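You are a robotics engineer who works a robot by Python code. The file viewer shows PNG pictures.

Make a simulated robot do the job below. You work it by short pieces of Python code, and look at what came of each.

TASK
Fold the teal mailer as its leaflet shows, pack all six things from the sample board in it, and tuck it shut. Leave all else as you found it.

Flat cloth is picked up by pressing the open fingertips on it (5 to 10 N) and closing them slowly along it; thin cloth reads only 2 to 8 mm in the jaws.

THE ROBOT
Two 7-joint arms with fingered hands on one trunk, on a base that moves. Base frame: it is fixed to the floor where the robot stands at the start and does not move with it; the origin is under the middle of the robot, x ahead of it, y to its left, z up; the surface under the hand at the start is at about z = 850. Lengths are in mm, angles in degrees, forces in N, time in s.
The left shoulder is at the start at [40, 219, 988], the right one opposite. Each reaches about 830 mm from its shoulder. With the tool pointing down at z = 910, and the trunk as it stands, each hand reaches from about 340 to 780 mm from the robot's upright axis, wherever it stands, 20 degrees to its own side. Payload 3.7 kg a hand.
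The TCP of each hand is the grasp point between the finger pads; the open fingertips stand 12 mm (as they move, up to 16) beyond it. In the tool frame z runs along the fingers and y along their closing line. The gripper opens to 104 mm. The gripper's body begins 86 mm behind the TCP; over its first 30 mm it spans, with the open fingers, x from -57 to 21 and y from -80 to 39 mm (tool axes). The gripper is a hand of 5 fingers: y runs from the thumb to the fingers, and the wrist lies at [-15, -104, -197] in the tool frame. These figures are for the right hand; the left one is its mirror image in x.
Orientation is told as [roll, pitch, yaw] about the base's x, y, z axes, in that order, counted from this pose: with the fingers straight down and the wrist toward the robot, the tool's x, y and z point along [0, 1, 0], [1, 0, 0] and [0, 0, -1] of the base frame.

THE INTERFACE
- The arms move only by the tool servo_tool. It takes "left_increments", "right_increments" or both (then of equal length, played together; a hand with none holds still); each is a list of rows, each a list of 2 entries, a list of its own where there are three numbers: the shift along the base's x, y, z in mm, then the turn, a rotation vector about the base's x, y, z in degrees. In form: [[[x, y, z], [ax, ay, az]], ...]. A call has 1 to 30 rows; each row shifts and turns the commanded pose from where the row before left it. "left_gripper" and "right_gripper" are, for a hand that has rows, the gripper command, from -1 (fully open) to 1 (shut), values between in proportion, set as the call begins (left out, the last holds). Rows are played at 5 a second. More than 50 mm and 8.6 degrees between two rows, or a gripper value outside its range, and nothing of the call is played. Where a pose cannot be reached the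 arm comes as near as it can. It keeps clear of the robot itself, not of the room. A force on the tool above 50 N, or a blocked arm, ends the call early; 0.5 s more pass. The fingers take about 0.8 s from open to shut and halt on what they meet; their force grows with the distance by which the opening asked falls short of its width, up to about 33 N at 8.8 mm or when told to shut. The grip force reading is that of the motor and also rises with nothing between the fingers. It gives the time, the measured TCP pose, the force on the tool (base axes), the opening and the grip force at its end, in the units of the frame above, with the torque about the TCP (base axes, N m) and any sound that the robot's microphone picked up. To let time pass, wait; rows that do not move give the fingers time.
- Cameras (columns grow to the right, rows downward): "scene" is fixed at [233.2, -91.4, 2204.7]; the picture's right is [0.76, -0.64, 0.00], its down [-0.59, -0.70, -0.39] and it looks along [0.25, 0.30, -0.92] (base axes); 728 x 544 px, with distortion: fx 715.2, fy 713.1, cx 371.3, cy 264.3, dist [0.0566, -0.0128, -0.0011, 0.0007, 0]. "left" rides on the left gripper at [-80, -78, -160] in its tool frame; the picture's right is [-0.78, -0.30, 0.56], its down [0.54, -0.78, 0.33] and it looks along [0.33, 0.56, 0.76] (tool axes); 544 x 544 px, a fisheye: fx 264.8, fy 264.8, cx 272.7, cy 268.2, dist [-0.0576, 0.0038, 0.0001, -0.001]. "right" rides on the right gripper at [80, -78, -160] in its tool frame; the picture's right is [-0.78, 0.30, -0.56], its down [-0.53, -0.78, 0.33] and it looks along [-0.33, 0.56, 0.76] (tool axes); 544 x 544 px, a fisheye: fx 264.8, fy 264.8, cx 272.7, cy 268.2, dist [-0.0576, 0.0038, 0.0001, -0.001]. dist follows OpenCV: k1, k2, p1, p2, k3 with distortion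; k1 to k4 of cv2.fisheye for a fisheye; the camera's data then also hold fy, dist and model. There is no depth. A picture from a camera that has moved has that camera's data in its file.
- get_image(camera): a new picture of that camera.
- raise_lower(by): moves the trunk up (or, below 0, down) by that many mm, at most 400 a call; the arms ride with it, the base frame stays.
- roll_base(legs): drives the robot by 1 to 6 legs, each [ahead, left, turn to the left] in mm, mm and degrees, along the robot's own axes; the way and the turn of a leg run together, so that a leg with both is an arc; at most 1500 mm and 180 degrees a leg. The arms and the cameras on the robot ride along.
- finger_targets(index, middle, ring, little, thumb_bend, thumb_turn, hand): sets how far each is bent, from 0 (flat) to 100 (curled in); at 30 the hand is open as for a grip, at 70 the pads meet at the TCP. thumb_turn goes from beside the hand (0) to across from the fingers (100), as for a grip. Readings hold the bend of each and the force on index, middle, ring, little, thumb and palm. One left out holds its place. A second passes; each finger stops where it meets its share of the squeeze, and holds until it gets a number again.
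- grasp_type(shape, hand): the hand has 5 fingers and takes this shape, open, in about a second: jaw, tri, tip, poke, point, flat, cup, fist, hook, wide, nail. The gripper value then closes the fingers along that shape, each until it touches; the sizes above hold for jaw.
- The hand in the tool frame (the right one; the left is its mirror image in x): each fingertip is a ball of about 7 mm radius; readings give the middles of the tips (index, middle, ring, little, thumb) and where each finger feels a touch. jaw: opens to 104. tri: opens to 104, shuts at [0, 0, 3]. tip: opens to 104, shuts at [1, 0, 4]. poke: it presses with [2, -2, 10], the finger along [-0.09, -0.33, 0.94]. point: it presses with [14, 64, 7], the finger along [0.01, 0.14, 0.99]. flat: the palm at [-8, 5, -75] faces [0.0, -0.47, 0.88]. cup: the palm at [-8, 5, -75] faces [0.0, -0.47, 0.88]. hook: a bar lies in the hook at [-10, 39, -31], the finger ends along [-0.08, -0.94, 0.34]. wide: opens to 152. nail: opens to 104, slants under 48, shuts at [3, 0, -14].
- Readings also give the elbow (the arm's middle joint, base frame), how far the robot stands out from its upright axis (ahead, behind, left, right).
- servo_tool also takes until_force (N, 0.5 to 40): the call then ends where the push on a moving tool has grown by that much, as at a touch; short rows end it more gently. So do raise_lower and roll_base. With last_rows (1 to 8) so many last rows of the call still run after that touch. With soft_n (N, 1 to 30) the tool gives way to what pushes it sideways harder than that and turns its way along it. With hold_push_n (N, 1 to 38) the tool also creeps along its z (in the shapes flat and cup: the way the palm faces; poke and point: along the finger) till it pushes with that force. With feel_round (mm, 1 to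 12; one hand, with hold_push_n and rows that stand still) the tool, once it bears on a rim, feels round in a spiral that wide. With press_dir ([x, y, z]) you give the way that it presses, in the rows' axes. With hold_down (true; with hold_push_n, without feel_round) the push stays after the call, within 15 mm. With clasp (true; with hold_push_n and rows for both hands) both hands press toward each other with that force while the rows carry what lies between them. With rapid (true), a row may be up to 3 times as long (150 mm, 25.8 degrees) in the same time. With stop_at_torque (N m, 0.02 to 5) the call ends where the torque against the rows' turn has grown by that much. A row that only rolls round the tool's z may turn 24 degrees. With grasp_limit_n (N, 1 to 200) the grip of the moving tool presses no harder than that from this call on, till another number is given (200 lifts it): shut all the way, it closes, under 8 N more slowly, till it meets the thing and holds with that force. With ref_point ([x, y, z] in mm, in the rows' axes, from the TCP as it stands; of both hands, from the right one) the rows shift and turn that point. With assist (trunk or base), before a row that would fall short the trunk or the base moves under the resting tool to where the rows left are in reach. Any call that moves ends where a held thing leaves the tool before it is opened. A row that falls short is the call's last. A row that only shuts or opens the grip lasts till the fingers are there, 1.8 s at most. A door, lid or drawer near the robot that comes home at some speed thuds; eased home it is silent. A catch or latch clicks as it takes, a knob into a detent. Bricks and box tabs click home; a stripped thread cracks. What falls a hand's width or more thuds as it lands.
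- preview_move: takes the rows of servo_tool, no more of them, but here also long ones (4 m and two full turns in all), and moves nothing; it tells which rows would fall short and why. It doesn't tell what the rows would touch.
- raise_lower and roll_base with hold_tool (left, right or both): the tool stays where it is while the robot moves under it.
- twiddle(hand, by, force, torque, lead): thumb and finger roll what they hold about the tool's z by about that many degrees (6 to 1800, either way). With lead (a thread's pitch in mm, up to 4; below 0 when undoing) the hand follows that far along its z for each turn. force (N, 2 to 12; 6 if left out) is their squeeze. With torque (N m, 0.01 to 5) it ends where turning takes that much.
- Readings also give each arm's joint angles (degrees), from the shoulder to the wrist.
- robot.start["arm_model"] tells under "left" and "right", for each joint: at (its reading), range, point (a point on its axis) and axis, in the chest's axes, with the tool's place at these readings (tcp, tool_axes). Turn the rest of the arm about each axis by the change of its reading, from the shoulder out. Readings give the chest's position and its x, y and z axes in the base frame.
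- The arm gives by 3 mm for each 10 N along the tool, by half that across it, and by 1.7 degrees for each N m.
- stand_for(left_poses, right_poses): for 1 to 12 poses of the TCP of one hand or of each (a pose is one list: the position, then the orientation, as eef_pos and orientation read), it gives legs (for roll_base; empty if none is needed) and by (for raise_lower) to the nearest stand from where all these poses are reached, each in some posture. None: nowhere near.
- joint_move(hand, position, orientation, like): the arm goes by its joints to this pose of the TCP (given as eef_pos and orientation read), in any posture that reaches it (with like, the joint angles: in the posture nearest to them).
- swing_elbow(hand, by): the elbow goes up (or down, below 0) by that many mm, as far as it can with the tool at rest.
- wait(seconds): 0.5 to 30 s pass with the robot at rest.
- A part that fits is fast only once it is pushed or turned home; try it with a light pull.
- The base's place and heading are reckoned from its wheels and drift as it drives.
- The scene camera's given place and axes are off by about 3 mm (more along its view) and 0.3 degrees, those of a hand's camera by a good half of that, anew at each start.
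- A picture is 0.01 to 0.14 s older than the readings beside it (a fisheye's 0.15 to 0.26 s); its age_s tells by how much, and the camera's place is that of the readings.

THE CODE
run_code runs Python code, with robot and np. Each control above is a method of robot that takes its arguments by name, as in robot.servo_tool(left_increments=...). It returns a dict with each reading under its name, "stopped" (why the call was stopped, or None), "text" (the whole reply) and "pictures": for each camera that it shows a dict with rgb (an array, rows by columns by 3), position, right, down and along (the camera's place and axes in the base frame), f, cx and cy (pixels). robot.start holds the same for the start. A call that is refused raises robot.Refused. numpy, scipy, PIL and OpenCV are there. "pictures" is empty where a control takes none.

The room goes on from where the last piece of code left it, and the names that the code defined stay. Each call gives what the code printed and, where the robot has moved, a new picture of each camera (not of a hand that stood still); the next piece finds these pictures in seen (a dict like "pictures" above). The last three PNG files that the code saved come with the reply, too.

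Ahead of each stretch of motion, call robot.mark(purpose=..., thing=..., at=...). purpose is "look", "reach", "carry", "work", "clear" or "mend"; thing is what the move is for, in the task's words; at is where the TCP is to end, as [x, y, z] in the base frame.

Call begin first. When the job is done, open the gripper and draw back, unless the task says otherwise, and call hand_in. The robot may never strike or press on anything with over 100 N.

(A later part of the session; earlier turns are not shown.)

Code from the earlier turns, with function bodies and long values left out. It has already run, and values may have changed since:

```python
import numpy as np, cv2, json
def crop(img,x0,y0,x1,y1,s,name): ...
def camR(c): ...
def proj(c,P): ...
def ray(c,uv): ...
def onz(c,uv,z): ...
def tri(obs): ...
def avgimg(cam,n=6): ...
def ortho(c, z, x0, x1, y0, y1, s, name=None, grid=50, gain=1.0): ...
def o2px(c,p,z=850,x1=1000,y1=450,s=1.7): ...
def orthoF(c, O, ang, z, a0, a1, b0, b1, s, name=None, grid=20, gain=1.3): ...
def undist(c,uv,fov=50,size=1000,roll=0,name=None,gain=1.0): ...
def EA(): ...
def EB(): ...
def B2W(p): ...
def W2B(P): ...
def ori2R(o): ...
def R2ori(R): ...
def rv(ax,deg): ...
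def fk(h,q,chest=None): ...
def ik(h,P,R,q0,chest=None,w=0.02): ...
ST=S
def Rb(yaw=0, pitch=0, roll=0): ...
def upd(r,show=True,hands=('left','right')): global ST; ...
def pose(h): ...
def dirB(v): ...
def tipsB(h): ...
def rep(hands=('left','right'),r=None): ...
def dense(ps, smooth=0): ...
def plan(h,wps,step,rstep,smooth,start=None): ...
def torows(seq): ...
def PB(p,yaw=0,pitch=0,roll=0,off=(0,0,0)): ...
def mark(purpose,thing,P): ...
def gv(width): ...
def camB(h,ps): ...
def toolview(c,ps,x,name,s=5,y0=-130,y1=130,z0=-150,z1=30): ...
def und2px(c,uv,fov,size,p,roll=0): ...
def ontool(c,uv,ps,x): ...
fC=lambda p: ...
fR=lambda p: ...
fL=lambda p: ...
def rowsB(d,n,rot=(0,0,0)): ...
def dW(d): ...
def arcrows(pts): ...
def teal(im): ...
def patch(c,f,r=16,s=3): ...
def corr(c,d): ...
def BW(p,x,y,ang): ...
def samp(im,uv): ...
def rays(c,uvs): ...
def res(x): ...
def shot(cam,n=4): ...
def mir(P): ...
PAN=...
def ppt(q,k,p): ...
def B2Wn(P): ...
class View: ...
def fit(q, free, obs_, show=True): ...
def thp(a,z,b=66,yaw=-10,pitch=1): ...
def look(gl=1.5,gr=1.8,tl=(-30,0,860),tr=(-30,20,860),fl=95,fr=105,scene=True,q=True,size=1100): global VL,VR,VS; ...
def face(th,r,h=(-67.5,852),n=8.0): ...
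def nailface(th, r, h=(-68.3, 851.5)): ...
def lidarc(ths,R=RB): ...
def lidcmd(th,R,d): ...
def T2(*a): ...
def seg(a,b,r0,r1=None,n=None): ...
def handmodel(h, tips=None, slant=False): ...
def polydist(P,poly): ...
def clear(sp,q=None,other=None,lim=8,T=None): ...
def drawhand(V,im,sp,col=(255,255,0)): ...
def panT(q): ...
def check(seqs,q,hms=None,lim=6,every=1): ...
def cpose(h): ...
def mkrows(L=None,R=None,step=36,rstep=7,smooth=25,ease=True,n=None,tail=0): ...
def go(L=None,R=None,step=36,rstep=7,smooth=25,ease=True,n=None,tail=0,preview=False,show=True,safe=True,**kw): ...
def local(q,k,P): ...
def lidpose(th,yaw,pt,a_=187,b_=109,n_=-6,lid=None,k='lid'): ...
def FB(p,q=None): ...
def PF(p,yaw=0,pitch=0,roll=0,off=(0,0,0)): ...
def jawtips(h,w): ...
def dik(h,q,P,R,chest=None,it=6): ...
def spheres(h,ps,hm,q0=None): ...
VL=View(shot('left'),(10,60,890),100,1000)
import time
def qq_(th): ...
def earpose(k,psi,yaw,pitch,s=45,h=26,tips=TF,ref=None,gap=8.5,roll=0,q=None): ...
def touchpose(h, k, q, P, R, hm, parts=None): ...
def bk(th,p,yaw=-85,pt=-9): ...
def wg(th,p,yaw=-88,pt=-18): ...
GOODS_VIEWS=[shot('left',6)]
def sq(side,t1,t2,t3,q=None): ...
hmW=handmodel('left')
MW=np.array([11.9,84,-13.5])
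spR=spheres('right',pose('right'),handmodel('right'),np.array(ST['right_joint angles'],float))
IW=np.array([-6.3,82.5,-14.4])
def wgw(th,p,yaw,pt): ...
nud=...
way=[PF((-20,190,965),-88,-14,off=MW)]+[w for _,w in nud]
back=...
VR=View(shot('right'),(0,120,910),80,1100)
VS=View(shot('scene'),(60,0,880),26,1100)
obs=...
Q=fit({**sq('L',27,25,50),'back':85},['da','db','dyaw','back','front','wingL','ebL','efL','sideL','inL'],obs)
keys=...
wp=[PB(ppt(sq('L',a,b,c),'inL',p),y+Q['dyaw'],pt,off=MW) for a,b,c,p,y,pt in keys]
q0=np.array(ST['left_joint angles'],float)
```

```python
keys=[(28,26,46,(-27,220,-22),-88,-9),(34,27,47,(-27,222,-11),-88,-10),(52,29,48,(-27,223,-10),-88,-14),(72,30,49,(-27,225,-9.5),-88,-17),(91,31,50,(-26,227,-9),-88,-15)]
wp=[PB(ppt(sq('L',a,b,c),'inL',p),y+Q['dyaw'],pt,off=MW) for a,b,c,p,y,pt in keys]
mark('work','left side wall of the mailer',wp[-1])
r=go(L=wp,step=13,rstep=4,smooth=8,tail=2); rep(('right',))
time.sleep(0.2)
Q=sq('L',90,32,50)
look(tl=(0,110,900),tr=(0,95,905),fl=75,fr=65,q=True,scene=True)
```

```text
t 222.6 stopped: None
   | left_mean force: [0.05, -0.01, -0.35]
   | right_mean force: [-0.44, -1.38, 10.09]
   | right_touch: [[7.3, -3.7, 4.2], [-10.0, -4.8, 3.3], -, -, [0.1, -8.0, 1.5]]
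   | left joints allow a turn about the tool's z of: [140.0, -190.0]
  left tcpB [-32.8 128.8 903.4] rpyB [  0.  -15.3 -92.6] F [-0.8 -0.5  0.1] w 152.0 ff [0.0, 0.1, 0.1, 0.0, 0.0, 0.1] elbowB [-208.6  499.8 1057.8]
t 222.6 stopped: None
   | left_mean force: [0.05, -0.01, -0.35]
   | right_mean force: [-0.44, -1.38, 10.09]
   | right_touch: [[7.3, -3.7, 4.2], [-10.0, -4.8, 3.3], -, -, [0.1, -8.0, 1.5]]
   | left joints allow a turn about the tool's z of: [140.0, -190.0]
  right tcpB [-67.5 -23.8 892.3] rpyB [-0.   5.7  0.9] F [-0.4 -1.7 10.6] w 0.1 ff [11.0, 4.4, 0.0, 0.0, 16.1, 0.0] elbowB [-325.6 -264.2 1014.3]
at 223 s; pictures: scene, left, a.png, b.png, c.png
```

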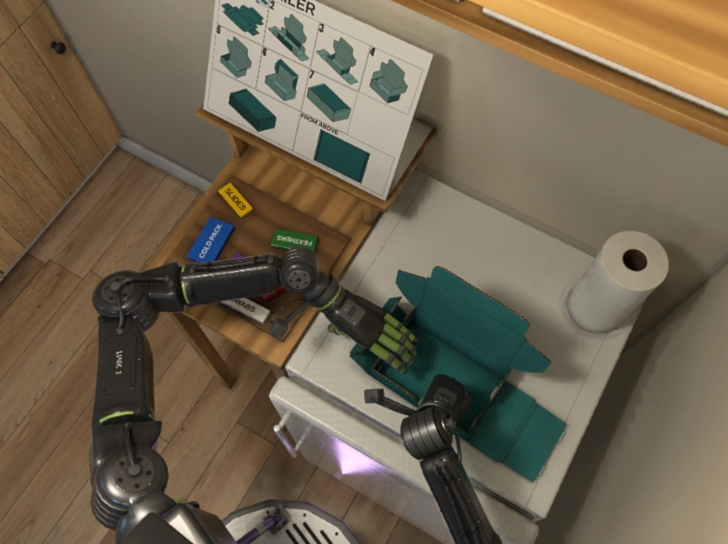

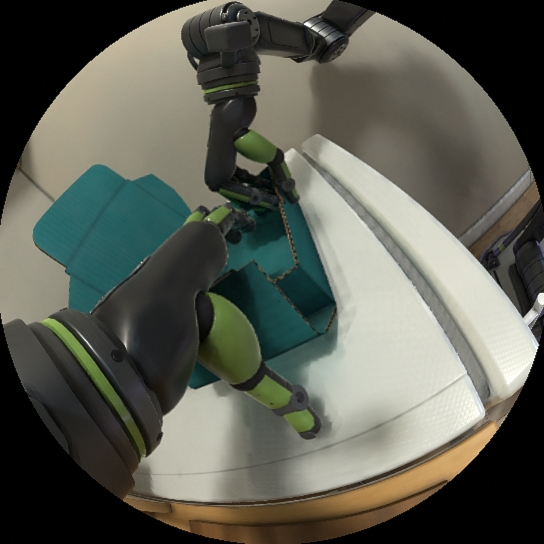

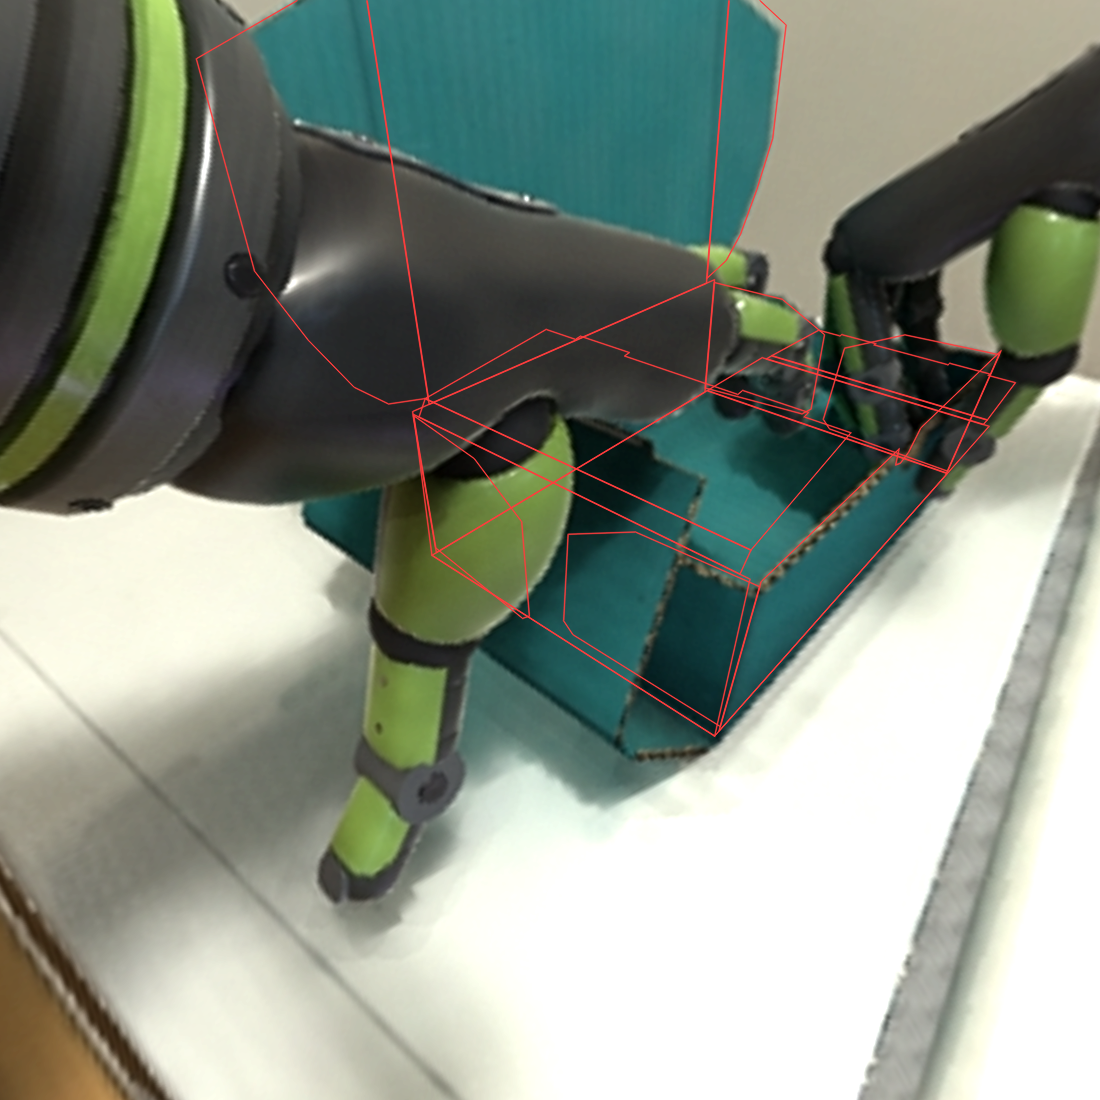

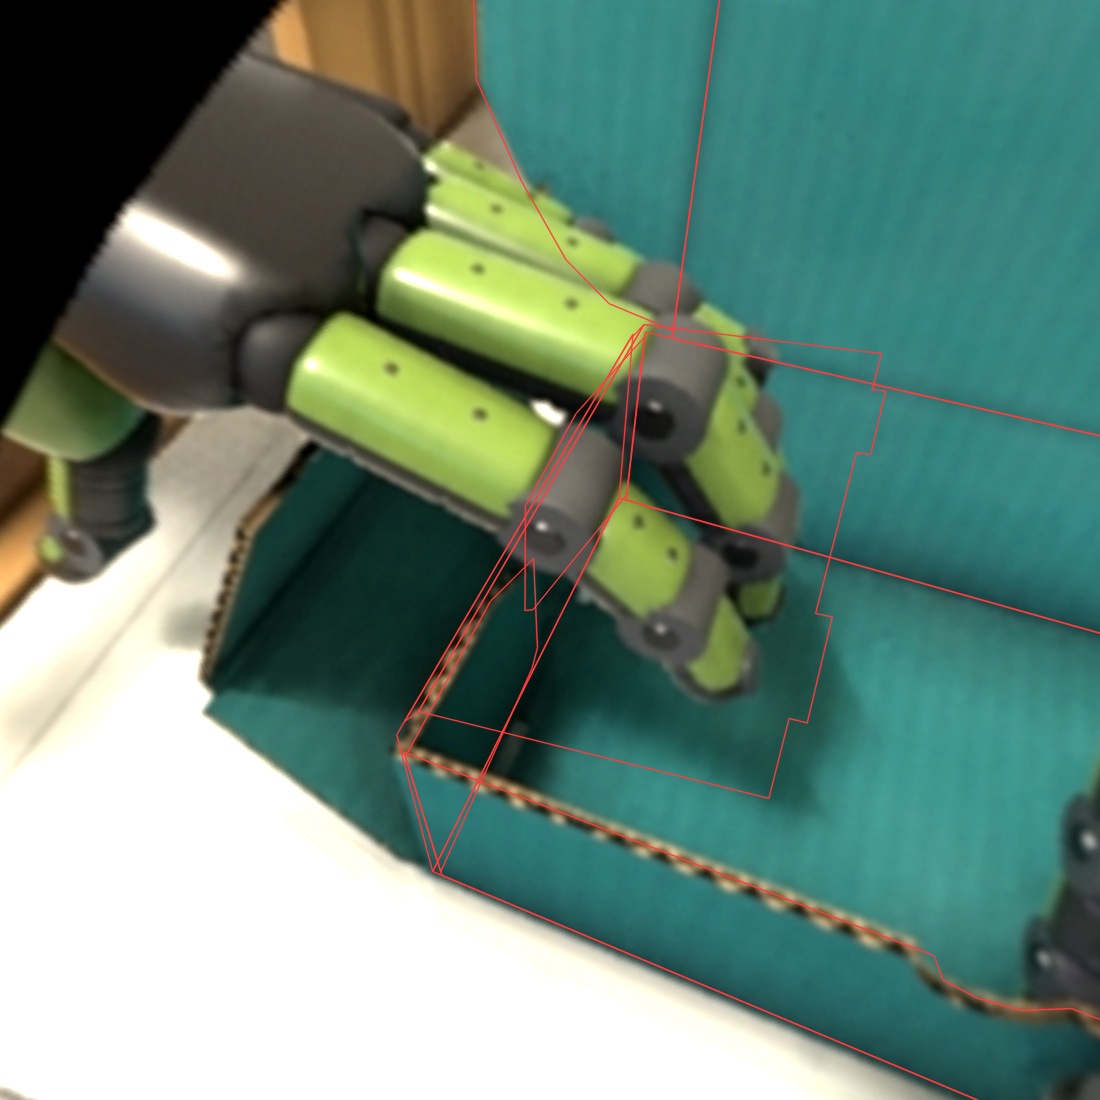

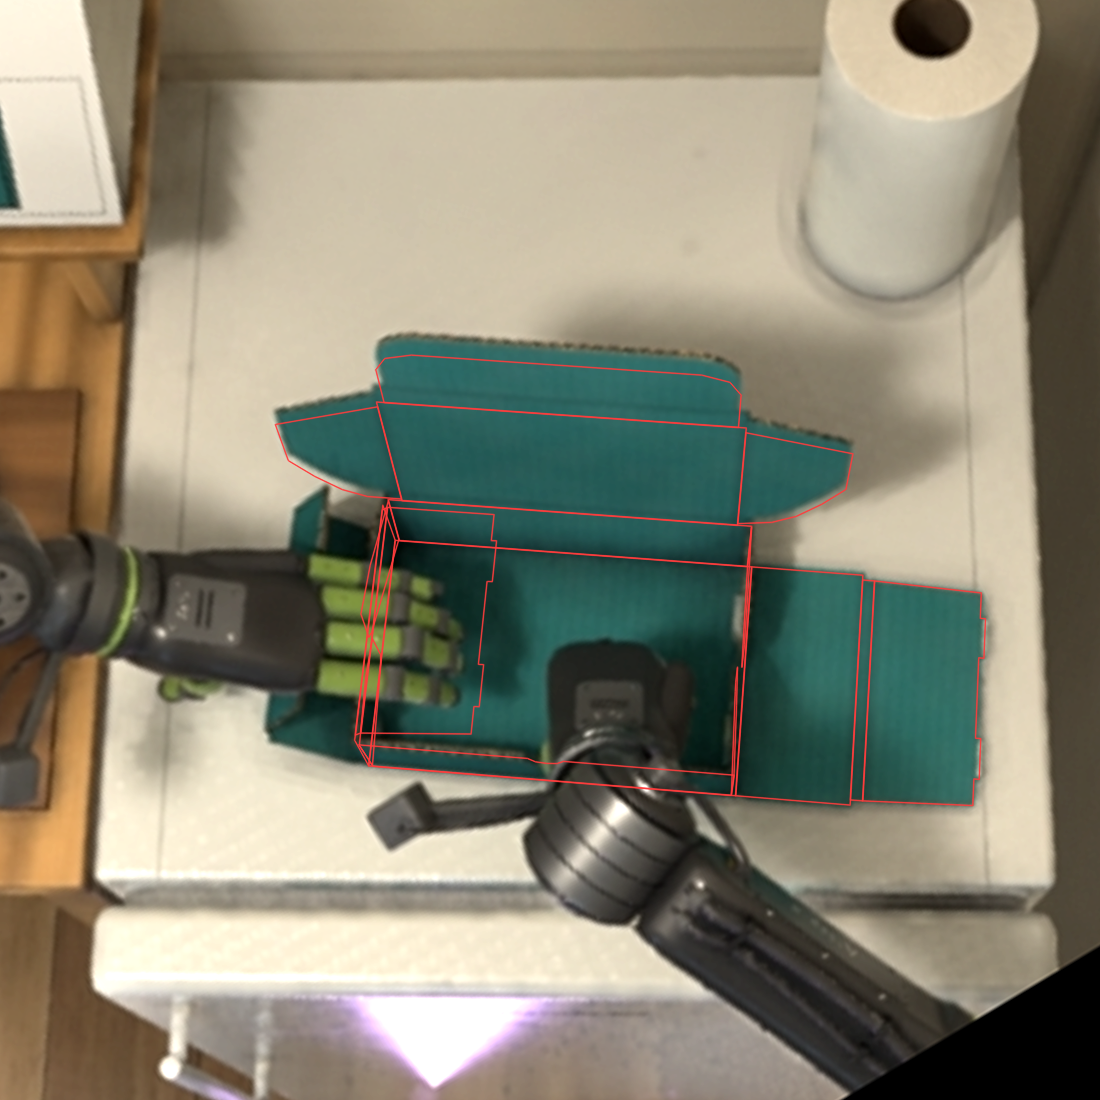

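```python
obs=[(VS,(328,486),'inL',(63.5,241.5)),(VS,(270,741),'sideL',(-69,172)),(VS,(866,573),'sideR',(69,-172,1.5)),(VS,(984,592),'inR',(63.5,-241.5,1.5)),(VS,(977,804),'inR',(-63.5,-241.5,1.5)),
(VS,(853,442),'wingR',(243.5,-152.5)),(VS,(276,410),'wingL',(243.5,152.5)),(VS,(357,744),'front',(-133.3,104)),(VS,(747,413),'lid',(268.5,-96)),
(VL,(703,482),'inL',(-63.5,241.5)),(VL,(637,757),'sideL',(-69,172)),(VL,(762,586),'front',(-133.3,104)),(VL,(715,748),'floor',(-69,107)),
(VR,(402,750),'front',(-133.3,104)),(VR,(243,527),'inL',(-63.5,241.5)),(VR,(206,711),'sideL',(-69,172))]
Q=fit({**sq('L',40,30,50),'back':84},['da','db','dyaw','back','front','wingL','sideL','inL'],obs)
print(ppt(Q,'sideL',(0,172)),ppt(Q,'inL',(0,244)))
T80=np.array([0,-48.,3]); hmL80=handmodel('left',jawtips('left',80)); hmL56=handmodel('left',jawtips('left',56))
def thw(t1,r,pt,off,n=-8.5,a=-22,side='L',yaw=-89): return PB(ppt(sq(side,t1,30,50),'side'+side,(a,(106.5+r)*(1 if side=='L' else -1),n)),yaw+Q['dyaw'],pt,off=off)
t23=Q['ridgeL']+Q['inL']
w0=PF((-24,200,893),-88,-40,off=(0,-83,-15))
keys=[(Q['sideL']-4,58,-52,-14),(Q['sideL']+3,56,-52,-8.5),(55,55,-50,-8.5),(68,54,-47,-8.5),(78,54,-44,-8.5)]
wp=[thw(t,r_,pt,T80,n) for t,r_,pt,n in keys]
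q0=np.array(ST['left_joint angles'],float); spR=spheres('right',pose('right'),handmodel('right'),np.array(ST['right_joint angles'],float))
print(clear(spheres('left',w0,hmW,q0),Q,spR,lim=10),clear(spheres('left',w0,hmL80,q0),Q,spR,lim=10),q0.round())
for (t,*_),w in zip(keys,wp):
    qq={**Q,'sideL':max(t,Q['sideL'])}
    print(round(t),W2B(w[0]+w[1]@T80).round(),W2B(w[0]+w[1]@np.array([11,48,4.])).round(),clear(spheres('left',w,hmL80,q0),qq,spR,lim=14),q0.round())
```

```text
{'da': np.float64(-2.8), 'db': np.float64(-6.1), 'dyaw': np.float64(-4.4), 'back': np.float64(84.0), 'front': np.float64(88.7), 'wingL': np.float64(4.6), 'sideL': np.float64(41.0), 'inL': np.float64(44.7)} res [-0.5  0.8  0.1  0.9 -1.5 -0.1 -1.2 -0.4 -1.7 -0.4 -0.2 -0.3 -0.1 -0.1  0.1  0.3 -0.4 -0.1 -0.7 -0.3 -2.5  0.8 -1.3 -0.3 -2.5 -1.6 -0.5  0.5 -1.6  1.1 -0.2
  0.8]
[  9.2 149.4 894.5] [  7.2 123.6 959.7]
 thumb/sideL:9 thumb/ridgeL:3 thumb/inL:3 thumbtip/sideL:0 thumbtip/ridgeL:-5 thumbtip/inL:-5 [ 50.  63. -54.  90. 147. -52. -81.]
37 [-12. 156. 875.] [ -5.  96. 950.] index/inL:6 middle/inL:12 ring/inL:8 little/inL:-3 littletip/inL:2 thumb/sideL:12 thumb/ridgeL:12 thumbtip/sideL:10 thumbtip/ridgeL:11 wrist/goods:27 forearm/goods:39 [ 39.  59. -48.  82. 160. -59. -98.]
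44 [-13. 148. 884.] [ -6.  87. 959.] little/inL:5 littletip/inL:8 thumb/sideL:3 thumb/ridgeL:3 thumb/inL:8 thumbtip/sideL:0 thumbtip/ridgeL:3 thumbtip/inL:9 wrist/goods:36 [ 41.  59. -48.  83. 160. -57. -96.]
55 [-14. 140. 892.] [ -6.  77. 965.] index/inL:10 indextip/inL:10 middle/inL:14 middletip/inL:13 ring/inL:11 ringtip/inL:11 little/inL:8 littletip/inL:6 thumb/sideL:4 thumb/ridgeL:4 thumb/inL:10 thumbtip/sideL:0 thumbtip/ridgeL:4 thumbtip/inL:10 [ 43.  59. -50.  85. 157. -55. -93.]
68 [-14. 130. 898.] [ -7.  63. 968.] index/inL:9 indextip/inL:4 middle/inL:13 middletip/inL:7 ring/inL:13 ringtip/inL:7 littletip/inL:13 thumb/sideL:5 thumb/ridgeL:6 thumb/inL:12 thumbtip/sideL:0 thumbtip/ridgeL:5 thumbtip/inL:12 [ 47.  59. -52.  87. 154. -52. -88.]
78 [-15. 121. 903.] [ -8.  51. 969.] indextip/inL:8 middletip/inL:10 ringtip/inL:12 thumb/sideL:6 thumb/ridgeL:7 thumb/inL:13 thumbtip/efL:12 thumbtip/sideL:0 thumbtip/ridgeL:6 thumbtip/inL:12 [ 50.  59. -55.  89. 150. -50. -84.]
at 223 s; pictures: none, as the robot has not moved
```

```python
for W,yaw,pts in [(96,-84,(-50,-50,-49,-47,-44)),(90,-80,(-54,-54,-52,-49,-45)),(104,-84,(-46,-46,-46,-45,-43))]:
    TW=np.array([0,-W/2-8.,3]); hm=handmodel('left',jawtips('left',W))
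    keys=[(38,58,-15),(44,56,-8.5),(55,55,-8.5),(68,54,-8.5),(76,54,-8.5)]
    wp=[thw(t,r_,pt,TW,n,yaw=yaw) for (t,r_,n),pt in zip(keys,pts)]
    q0=np.array(ST['left_joint angles'],float); spheres('left',w0,hm,q0); print(W,yaw)
    for (t,*_),w in zip(keys,wp):
        qq={**Q,'sideL':max(t,Q['sideL'])}; sp=spheres('left',w,hm,q0); sp={k:v for k,v in sp.items() if k not in('thumb','thumbtip')}
        print(' ',round(t),W2B(w[0]+w[1]@np.array([11,W/2+8,4.])).round(),clear(sp,qq,spR,lim=10),q0.round())
```

```text
96 -84
  38 [  1.  84. 961.] little/inL:5 [ 38.  62. -48.  88. 159. -50. -95.]
  44 [  0.  75. 969.]  [ 40.  61. -48.  90. 158. -48. -93.]
  55 [ -1.  66. 976.]  [ 42.  61. -50.  91. 157. -46. -91.]
  68 [ -1.  53. 980.]  [ 45.  61. -52.  92. 153. -44. -86.]
  76 [ -2.  42. 979.]  [ 49.  61. -55.  93. 149. -42. -81.]
90 -80
  38 [  5.  95. 961.] little/inL:3 littletip/inL:3 wrist/goods:25 [  31.   62.  -42.   90.  164.  -47. -100.]
  44 [  4.  86. 969.]  [ 33.  62. -43.  91. 163. -45. -99.]
  55 [  4.  76. 975.]  [ 36.  62. -45.  93. 160. -42. -95.]
  68 [  3.  61. 978.]  [ 41.  62. -49.  95. 156. -39. -89.]
  76 [  3.  49. 976.]  [ 47.  62. -54.  96. 150. -37. -82.]
104 -84
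  38 [  1.  73. 961.] little/inL:8 [ 42.  62. -50.  90. 154. -47. -90.]
  44 [  0.  64. 970.]  [ 44.  62. -51.  91. 153. -46. -88.]
  55 [ -0.  56. 977.]  [ 45.  61. -52.  92. 152. -45. -86.]
  68 [ -1.  45. 983.]  [ 47.  61. -53.  93. 150. -43. -83.]
  76 [ -1.  35. 983.]  [ 51.  60. -56.  94. 147. -42. -79.]
at 223 s; pictures: none, as the robot has not moved
```

```python
W=98; TW=np.array([0,-W/2-8.,3]); hm98=handmodel('left',jawtips('left',W))
w0=PF((-24,214,888),-86,-42,off=(0,-83,-15))
rows,s=mkrows(L=[w0],step=25,rstep=7); check(s,Q,{'left':hmW},lim=8)
k0=thw(36,58,-49,TW,-17,yaw=-85)
def gw(w): return float(1-2*w/152)
mark('mend','left side wall of the mailer',k0)
r=go(L=[w0],step=25,rstep=7,show=False)
r=go(L=[k0],step=10,rstep=3,left_gripper=gw(W),tail=2)
print(ST['left_fingertips'],local(Q,'sideL',tipsB('left')[4]))
time.sleep(0.2)
look(tl=(0,130,900),tr=(0,120,915),fl=75,fr=75,q=True,scene=False)
```

```text
t 225.7 stopped: None
   | left_mean force: [0.14, -0.09, 0.06]
   | right_mean force: [-0.52, -1.98, 9.93]
   | right_touch: [[6.3, -3.0, 4.8], [-9.5, -4.9, 3.1], -, -, [-0.3, -7.7, 2.1]]
   | left joints allow a turn about the tool's z of: [120.0, -50.0]
  left tcpB [-12.5 123.3 917.4] rpyB [ -0.2 -48.7 -89.5] F [0.1 0.2 0.2] w 94.5 ff [0.2, 0.1, 0.0, 0.0, 0.0, 0.0] elbowB [-245.1  499.6  983.2]
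[[-6.3, 51.0, 4.4], [11.4, 56.6, 3.7], [26.8, 56.5, 1.3], [43.4, 55.2, -17.6], [0.3, -56.0, 1.8]] [-22.3 164.5 -20.4]
at 226 s; pictures: scene, left, a.png, b.png
```

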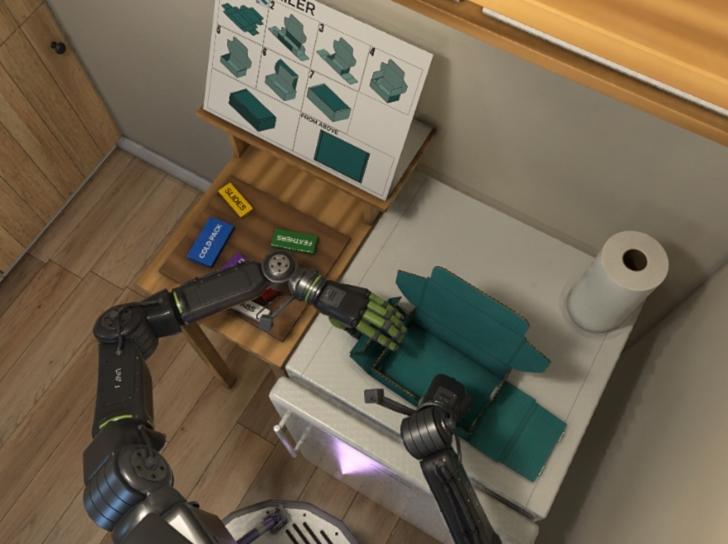

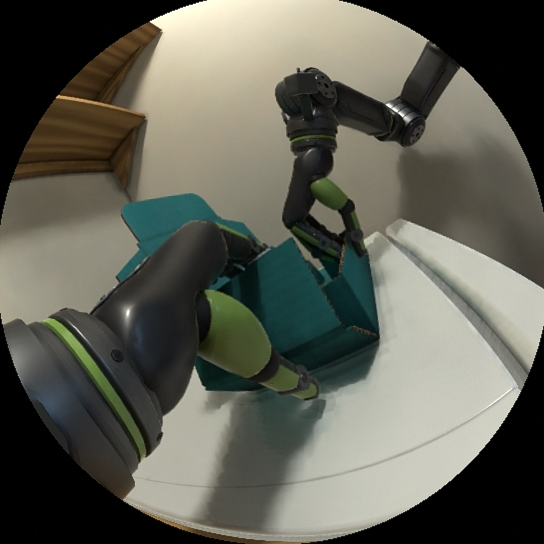

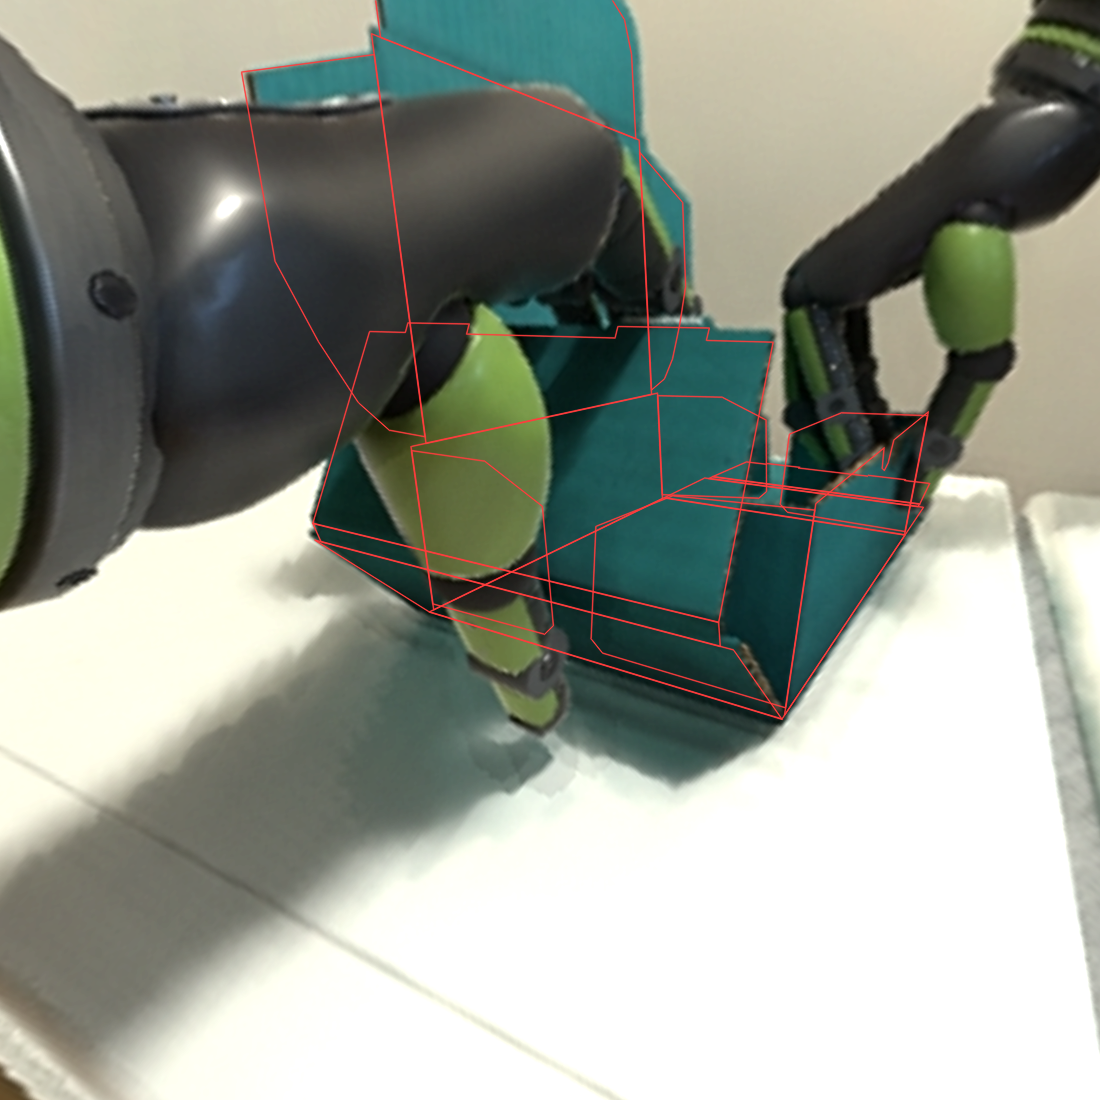

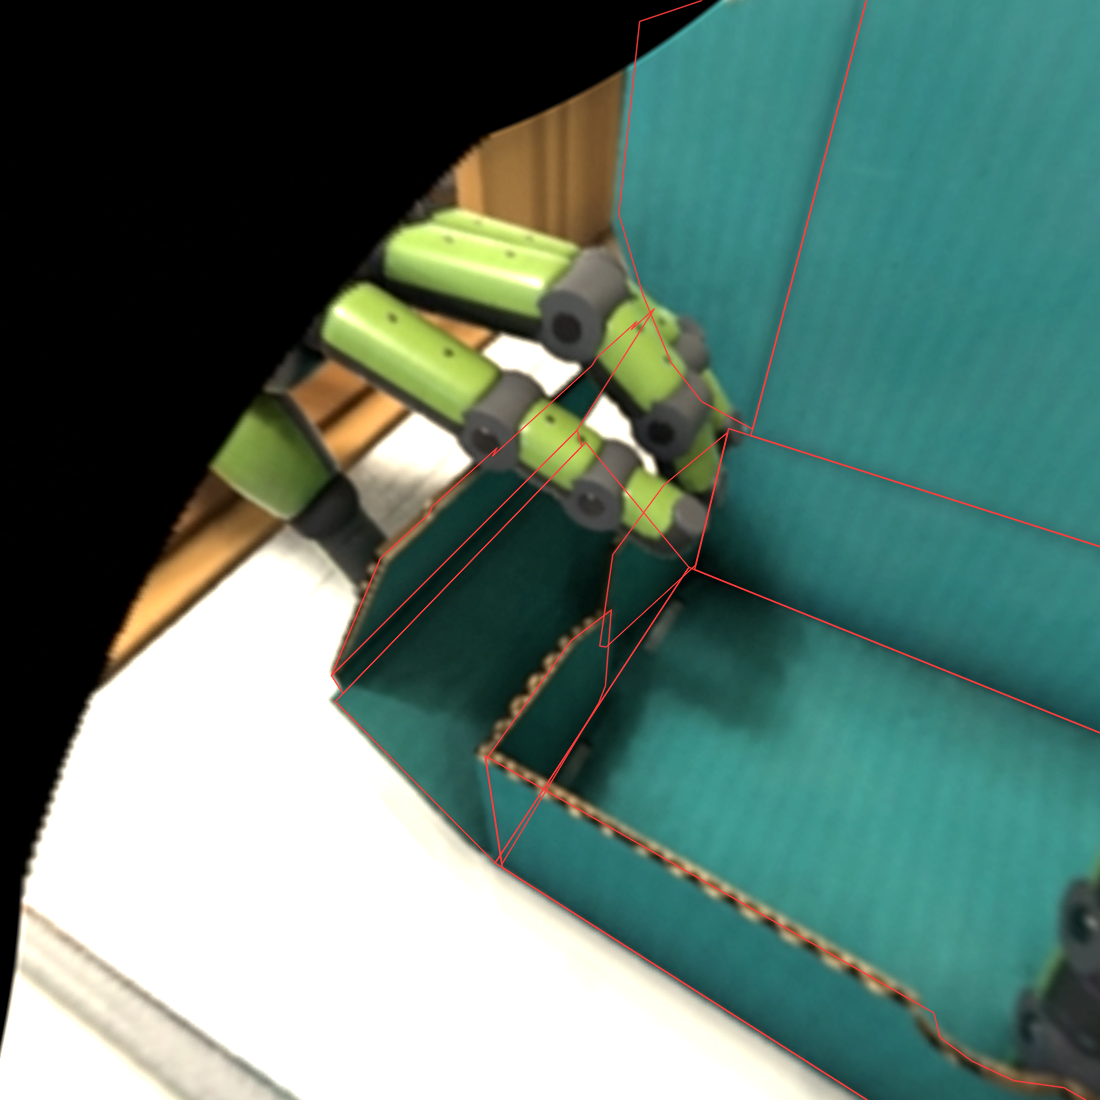

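```python
import inspect
for k,v in PAN.items(): print(k,v)
rep()
print(ST['left_fingertips'], tipsB('left'))
look(tl=(-10,100,910),tr=(-10,60,890),fl=80,fr=80)
```

```text
floor (None, None, None, [(-69, -106.5), (-69, 106.5), (69, 106.5), (69, -106.5)])
front ('floor', (-69, 0), (0, 1), [(-69, -104), (-69, 104), (-133.3, 104), (-133.3, 10), (-125, 6), (-123, 0), (-125, -6), (-133.3, -10), (-133.3, -104)])
back ('floor', (69, 0), (0, -1), [(69, -104), (69, 104), (133.5, 104), (133.5, -104)])
lid ('back', (133.5, 0), (0, -1), [(133.5, -96), (133.5, 96), (268.5, 96), (268.5, -96)])
tuck ('lid', (268.5, 0), (0, -1), [(268.5, -92), (268.5, 92), (308, 92), (322, 86), (328, 72), (328, -72), (322, -86), (308, -92)])
efL ('front', (0, 104), (1, 0), [(-71.5, 104), (-71.5, 164.5), (-75.5, 169), (-115, 169), (-129, 144), (-131.5, 104)])
ebL ('back', (0, 104), (1, 0), [(71.5, 104), (71.5, 164.5), (75.5, 169), (116, 169), (129.5, 144), (132, 104)])
sideL ('floor', (0, 106.5), (1, 0), [(-69, 106.5), (-69, 172), (69, 172), (69, 106.5)])
ridgeL ('sideL', (0, 172), (1, 0), [(-66, 172), (-66, 179), (66, 179), (66, 172)])
inL ('ridgeL', (0, 179), (1, 0), [(-66, 179), (-63.5, 241.5), (-48, 241.5), (-48, 244.5), (-24, 244.5), (-24, 241.5), (24, 241.5), (24, 244.5), (48, 244.5), (48, 241.5), (63.5, 241.5), (66, 179)])
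wingL ('lid', (0, 96), (1, 0), [(136, 96), (141, 115), (152, 128), (172, 141), (195, 152.5), (243.5, 152.5), (262.5, 96)])
efR ('front', (0, -104), (-1, 0), [(-71.5, -104), (-71.5, -164.5), (-75.5, -169), (-115, -169), (-129, -144), (-131.5, -104)])
ebR ('back', (0, -104), (-1, 0), [(71.5, -104), (71.5, -164.5), (75.5, -169), (116, -169), (129.5, -144), (132, -104)])
sideR ('floor', (0, -106.5), (-1, 0), [(-69, -106.5), (-69, -172), (69, -172), (69, -106.5)])
ridgeR ('sideR', (0, -172), (-1, 0), [(-66, -172), (-66, -179), (66, -179), (66, -172)])
inR ('ridgeR', (0, -179), (-1, 0), [(-66, -179), (-63.5, -241.5), (-48, -241.5), (-48, -244.5), (-24, -244.5), (-24, -241.5), (24, -241.5), (24, -244.5), (48, -244.5), (48, -241.5), (63.5, -241.5), (66, -179)])
wingR ('lid', (0, -96), (-1, 0), [(136, -96), (141, -115), (152, -128), (172, -141), (195, -152.5), (243.5, -152.5), (262.5, -96)])
t 225.7 stopped: None
   | left_mean force: [0.14, -0.09, 0.06]
   | right_mean force: [-0.52, -1.98, 9.93]
   | right_touch: [[6.3, -3.0, 4.8], [-9.5, -4.9, 3.1], -, -, [-0.3, -7.7, 2.1]]
   | left joints allow a turn about the tool's z of: [120.0, -50.0]
  left tcpB [-12.5 123.3 917.4] rpyB [ -0.2 -48.7 -89.5] F [0.1 0.2 0.2] w 94.5 ff [0.2, 0.1, 0.0, 0.0, 0.0, 0.0] elbowB [-245.1  499.6  983.2]
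  right tcpB [-67.4 -23.7 892.2] rpyB [-0.   5.7  0.9] F [-0.7 -2.1  9.5] w 0.1 ff [10.1, 5.1, 0.0, 0.0, 15.5, 0.0] elbowB [-325.8 -261.9 1016.6]
[[-6.3, 51.0, 4.4], [11.4, 56.6, 3.7], [26.8, 56.5, 1.3], [43.4, 55.2, -17.6], [0.3, -56.0, 1.8]] [[-18.5  86.3 952.8]
 [ -0.8  83.2 957.5]
 [ 14.6  85.1 958.9]
 [ 31.2 100.3 970.4]
 [-12.5 158.9 874.1]]
at 226 s; pictures: a.png, b.png, c.png
```

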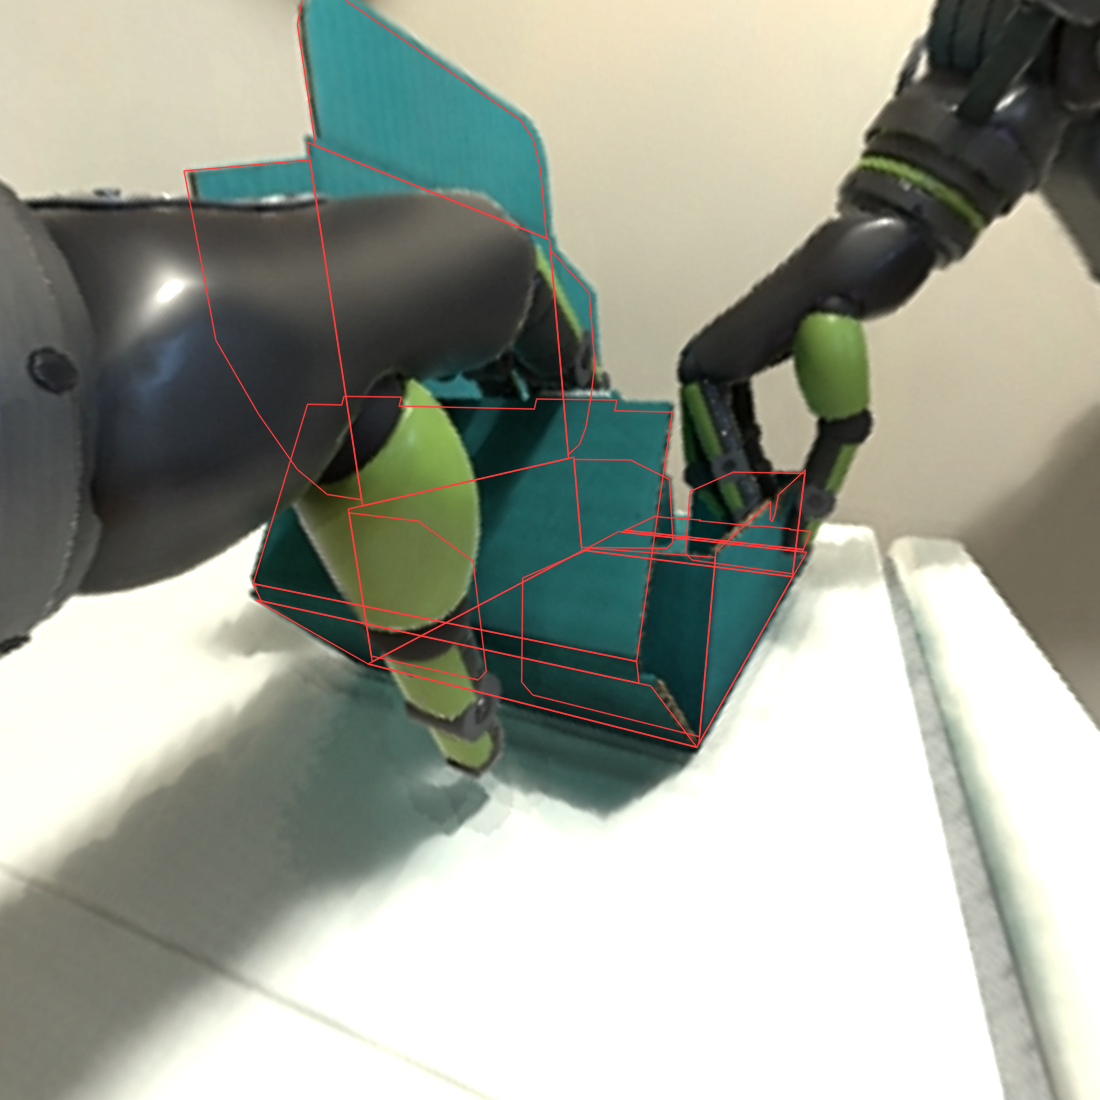

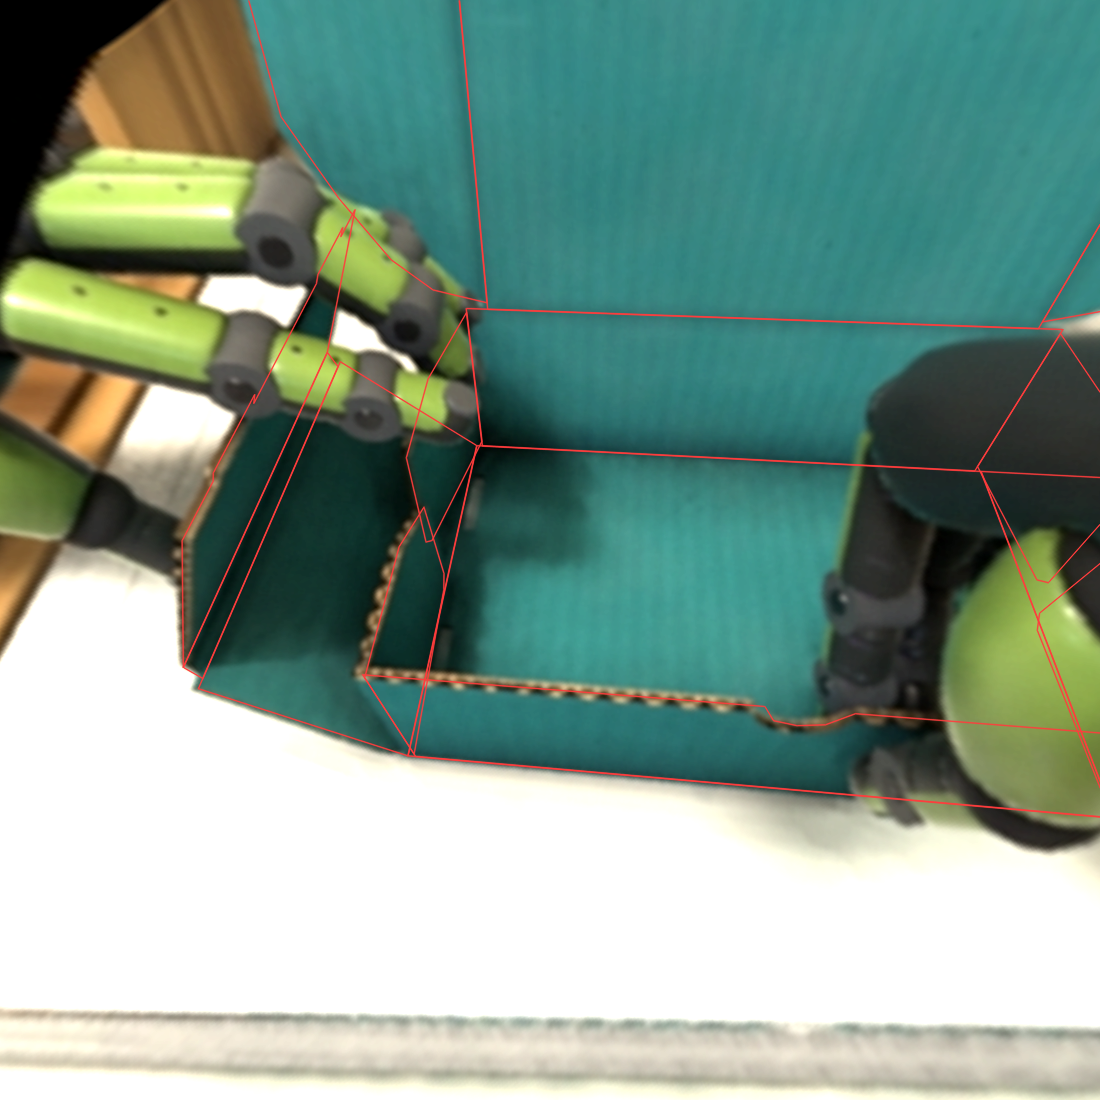

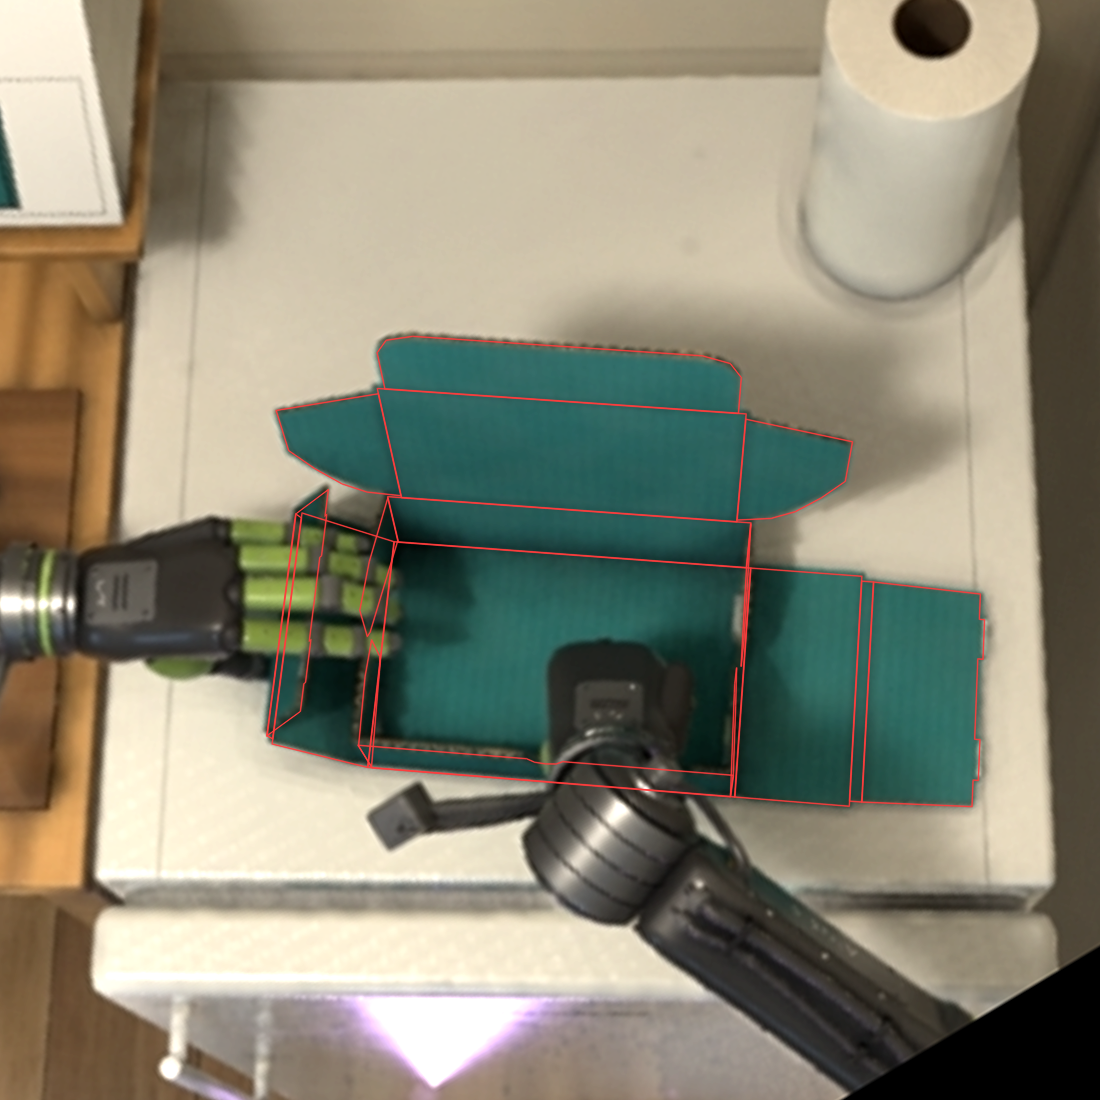

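```python
from PIL import Image, ImageDraw
def B2F(P,q=None):
    q=q or Q; P=np.array(P,float); return (P-np.array([q['da'],q['db'],0]))@rv([0,0,1],q['dyaw']+1e-9)
def sect(items,fn='a.png',side='L',sc=2.2,cols=3,xr=(10,240),zr=(840,1050),parts=None):
    W_,H_=int((xr[1]-xr[0])*sc),int((zr[1]-zr[0])*sc); rows=(len(items)+cols-1)//cols
    im=Image.new('RGB',(W_*cols,H_*rows),'white'); d=ImageDraw.Draw(im); sg=1 if side=='L' else -1
    for i,(h,ps,hm,q,lab) in enumerate(items):
        ox,oy=(i%cols)*W_,(i//cols)*H_
        X=lambda b,z:(ox+(xr[1]-b*sg)*sc,oy+(zr[1]-z)*sc)
        d.rectangle([ox,oy,ox+W_-1,oy+H_-1],outline='gray'); d.line([X(xr[0]*sg,850),X(xr[1]*sg,850)],fill='brown')
        sp=spheres(h,ps,hm)
        for k,v in sp.items():
            if k in('cam','wrist'): continue
            c={'index':'green','indextip':'green','middle':'blue','middletip':'blue','thumb':'red','thumbtip':'red','palm':'gray'}.get(k,(200,200,200))
            for s in v:
                f=B2F(s[:3],q); x,y=X(f[1],f[2]); r=s[3]*sc
                if ox<x<ox+W_ and oy<y<oy+H_: d.ellipse([x-r,y-r,x+r,y+r],outline=c)
        pts=[B2F(ppt(q,k,(0,b*sg,0)),q) for k,b in [('floor',10),('floor',106.5),('side'+side,172),('ridge'+side,179),('in'+side,244.5)]]
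        d.line([X(p[1],p[2]) for p in pts],fill=(0,128,128),width=int(3*sc))
        d.line([X(104*sg,853),X(104*sg,914)],fill='orange',width=int(2*sc))
        d.text((ox+4,oy+4),lab,fill='black')
    im.save(fn)
hm=handmodel('left')
print(TW,hm56 if 'hm56' in globals() else '')
its=[('left',pose('left'),hm,Q,'now')]
for t1,r,p in [(44,56,-49),(55,55,-49),(70,54,-46),(80,54,-46)]:
    its.append(('left',thw(t1,r,p,TW,yaw=-85),hm,sq('L',t1,30,45),f'{t1} {r} {p}'))
its.append(('left',thw(90,52,-46,(0,-36,3),yaw=-85),hmL56,sq('L',90,40,45),'w56'))
sect(its)
```

```text
[  0. -57.   3.]
at 226 s; pictures: a.png
```

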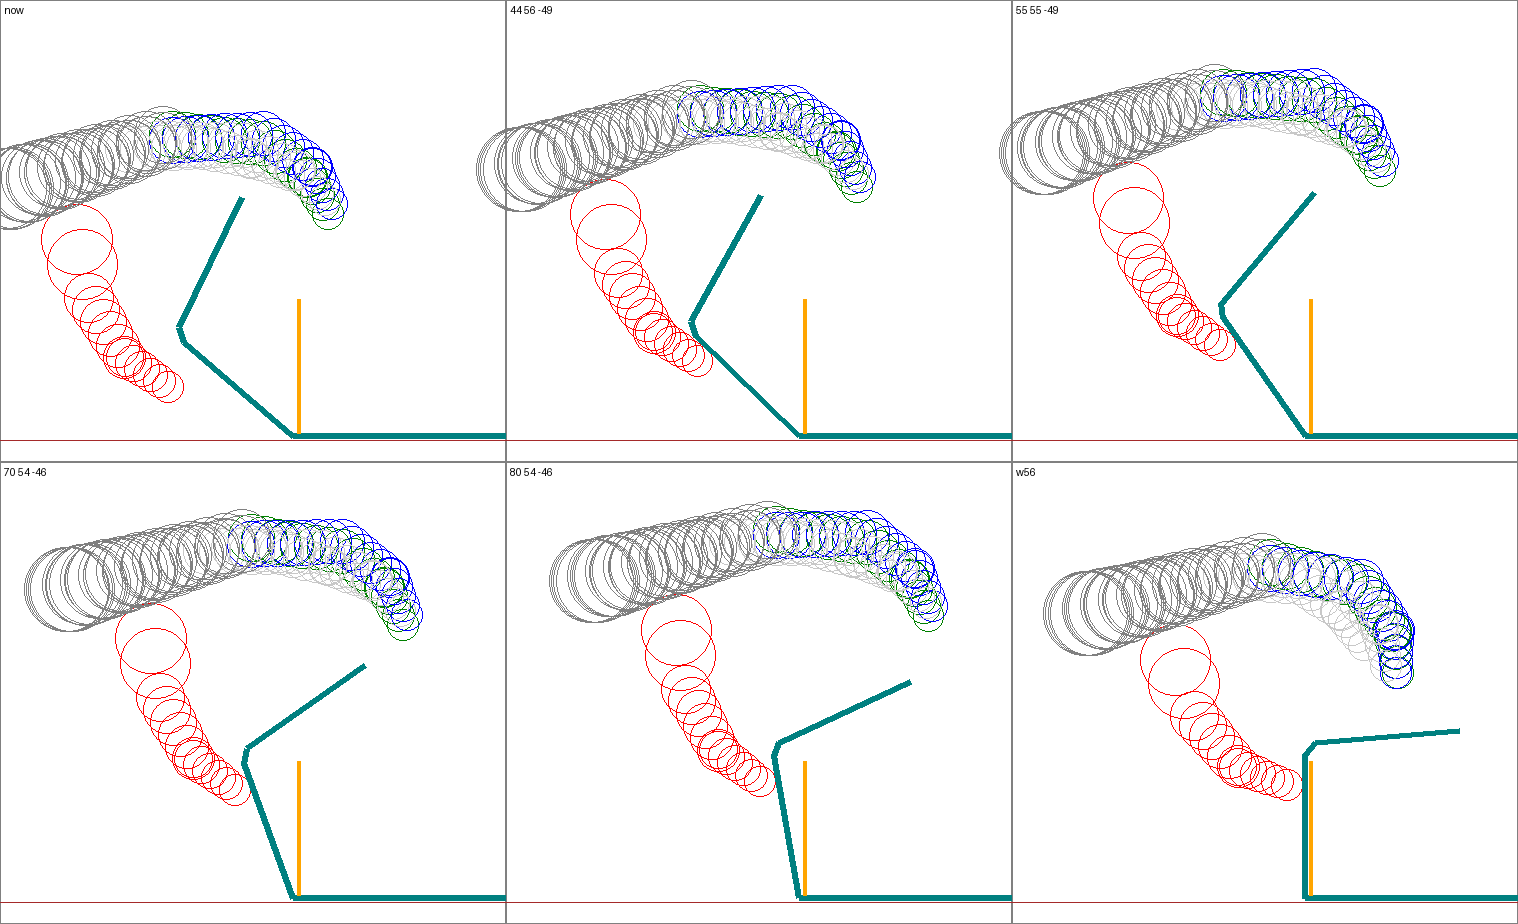

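```python
K=[thw(44,56,-49,TW,yaw=-85),thw(55,53,-49,TW,yaw=-85),thw(70,48,-46,TW,yaw=-85)]
s=go(L=K,step=12,preview=True,smooth=6)
check(s,lambda u: sq('L',41+29*max(0,(u-0.3)/0.7),30,45),lim=2)
mark('work','teal mailer: left side wall',K[-1])
r=go(L=K,step=12,smooth=6)
look(tl=(-10,100,910),tr=(-10,60,890),fl=80,fr=80,scene=False)
print(ST['left_fingertips'])
```

```text
5 rows; every row is in reach
2 left thumb/sideL:2 thumb/ridgeL:2 thumbtip/sideL:1
3 left thumb/sideL:1 thumb/ridgeL:1 thumbtip/sideL:-2
4 left thumb/sideL:0 thumbtip/sideL:-3
5 left thumbtip/sideL:0
t 227.2 stopped: None
   | left_touch: [-, -, -, -, [0.3, -51.7, 5.5]]
   | right_touch: [[5.9, -3.5, 4.1], [-10.2, -5.6, 3.6], -, -, [0.4, -7.1, 2.3]]
   | left joints allow a turn about the tool's z of: [130.0, -40.0]
  left tcpB [-13.7  91.2 935.5] rpyB [ -0.1 -46.1 -89.1] F [-0.4  2.1 -0.2] w 101.7 ff [0.0, 0.0, 0.1, 0.0, 1.3, 0.0] elbowB [-234.8  490.5  981.5]
[[-6.3, 51.0, 4.4], [11.4, 56.6, 3.7], [27.5, 56.5, 1.0], [43.4, 55.2, -17.6], [0.9, -58.4, 2.4]]
at 227 s; pictures: scene, left, a.png, b.png
```

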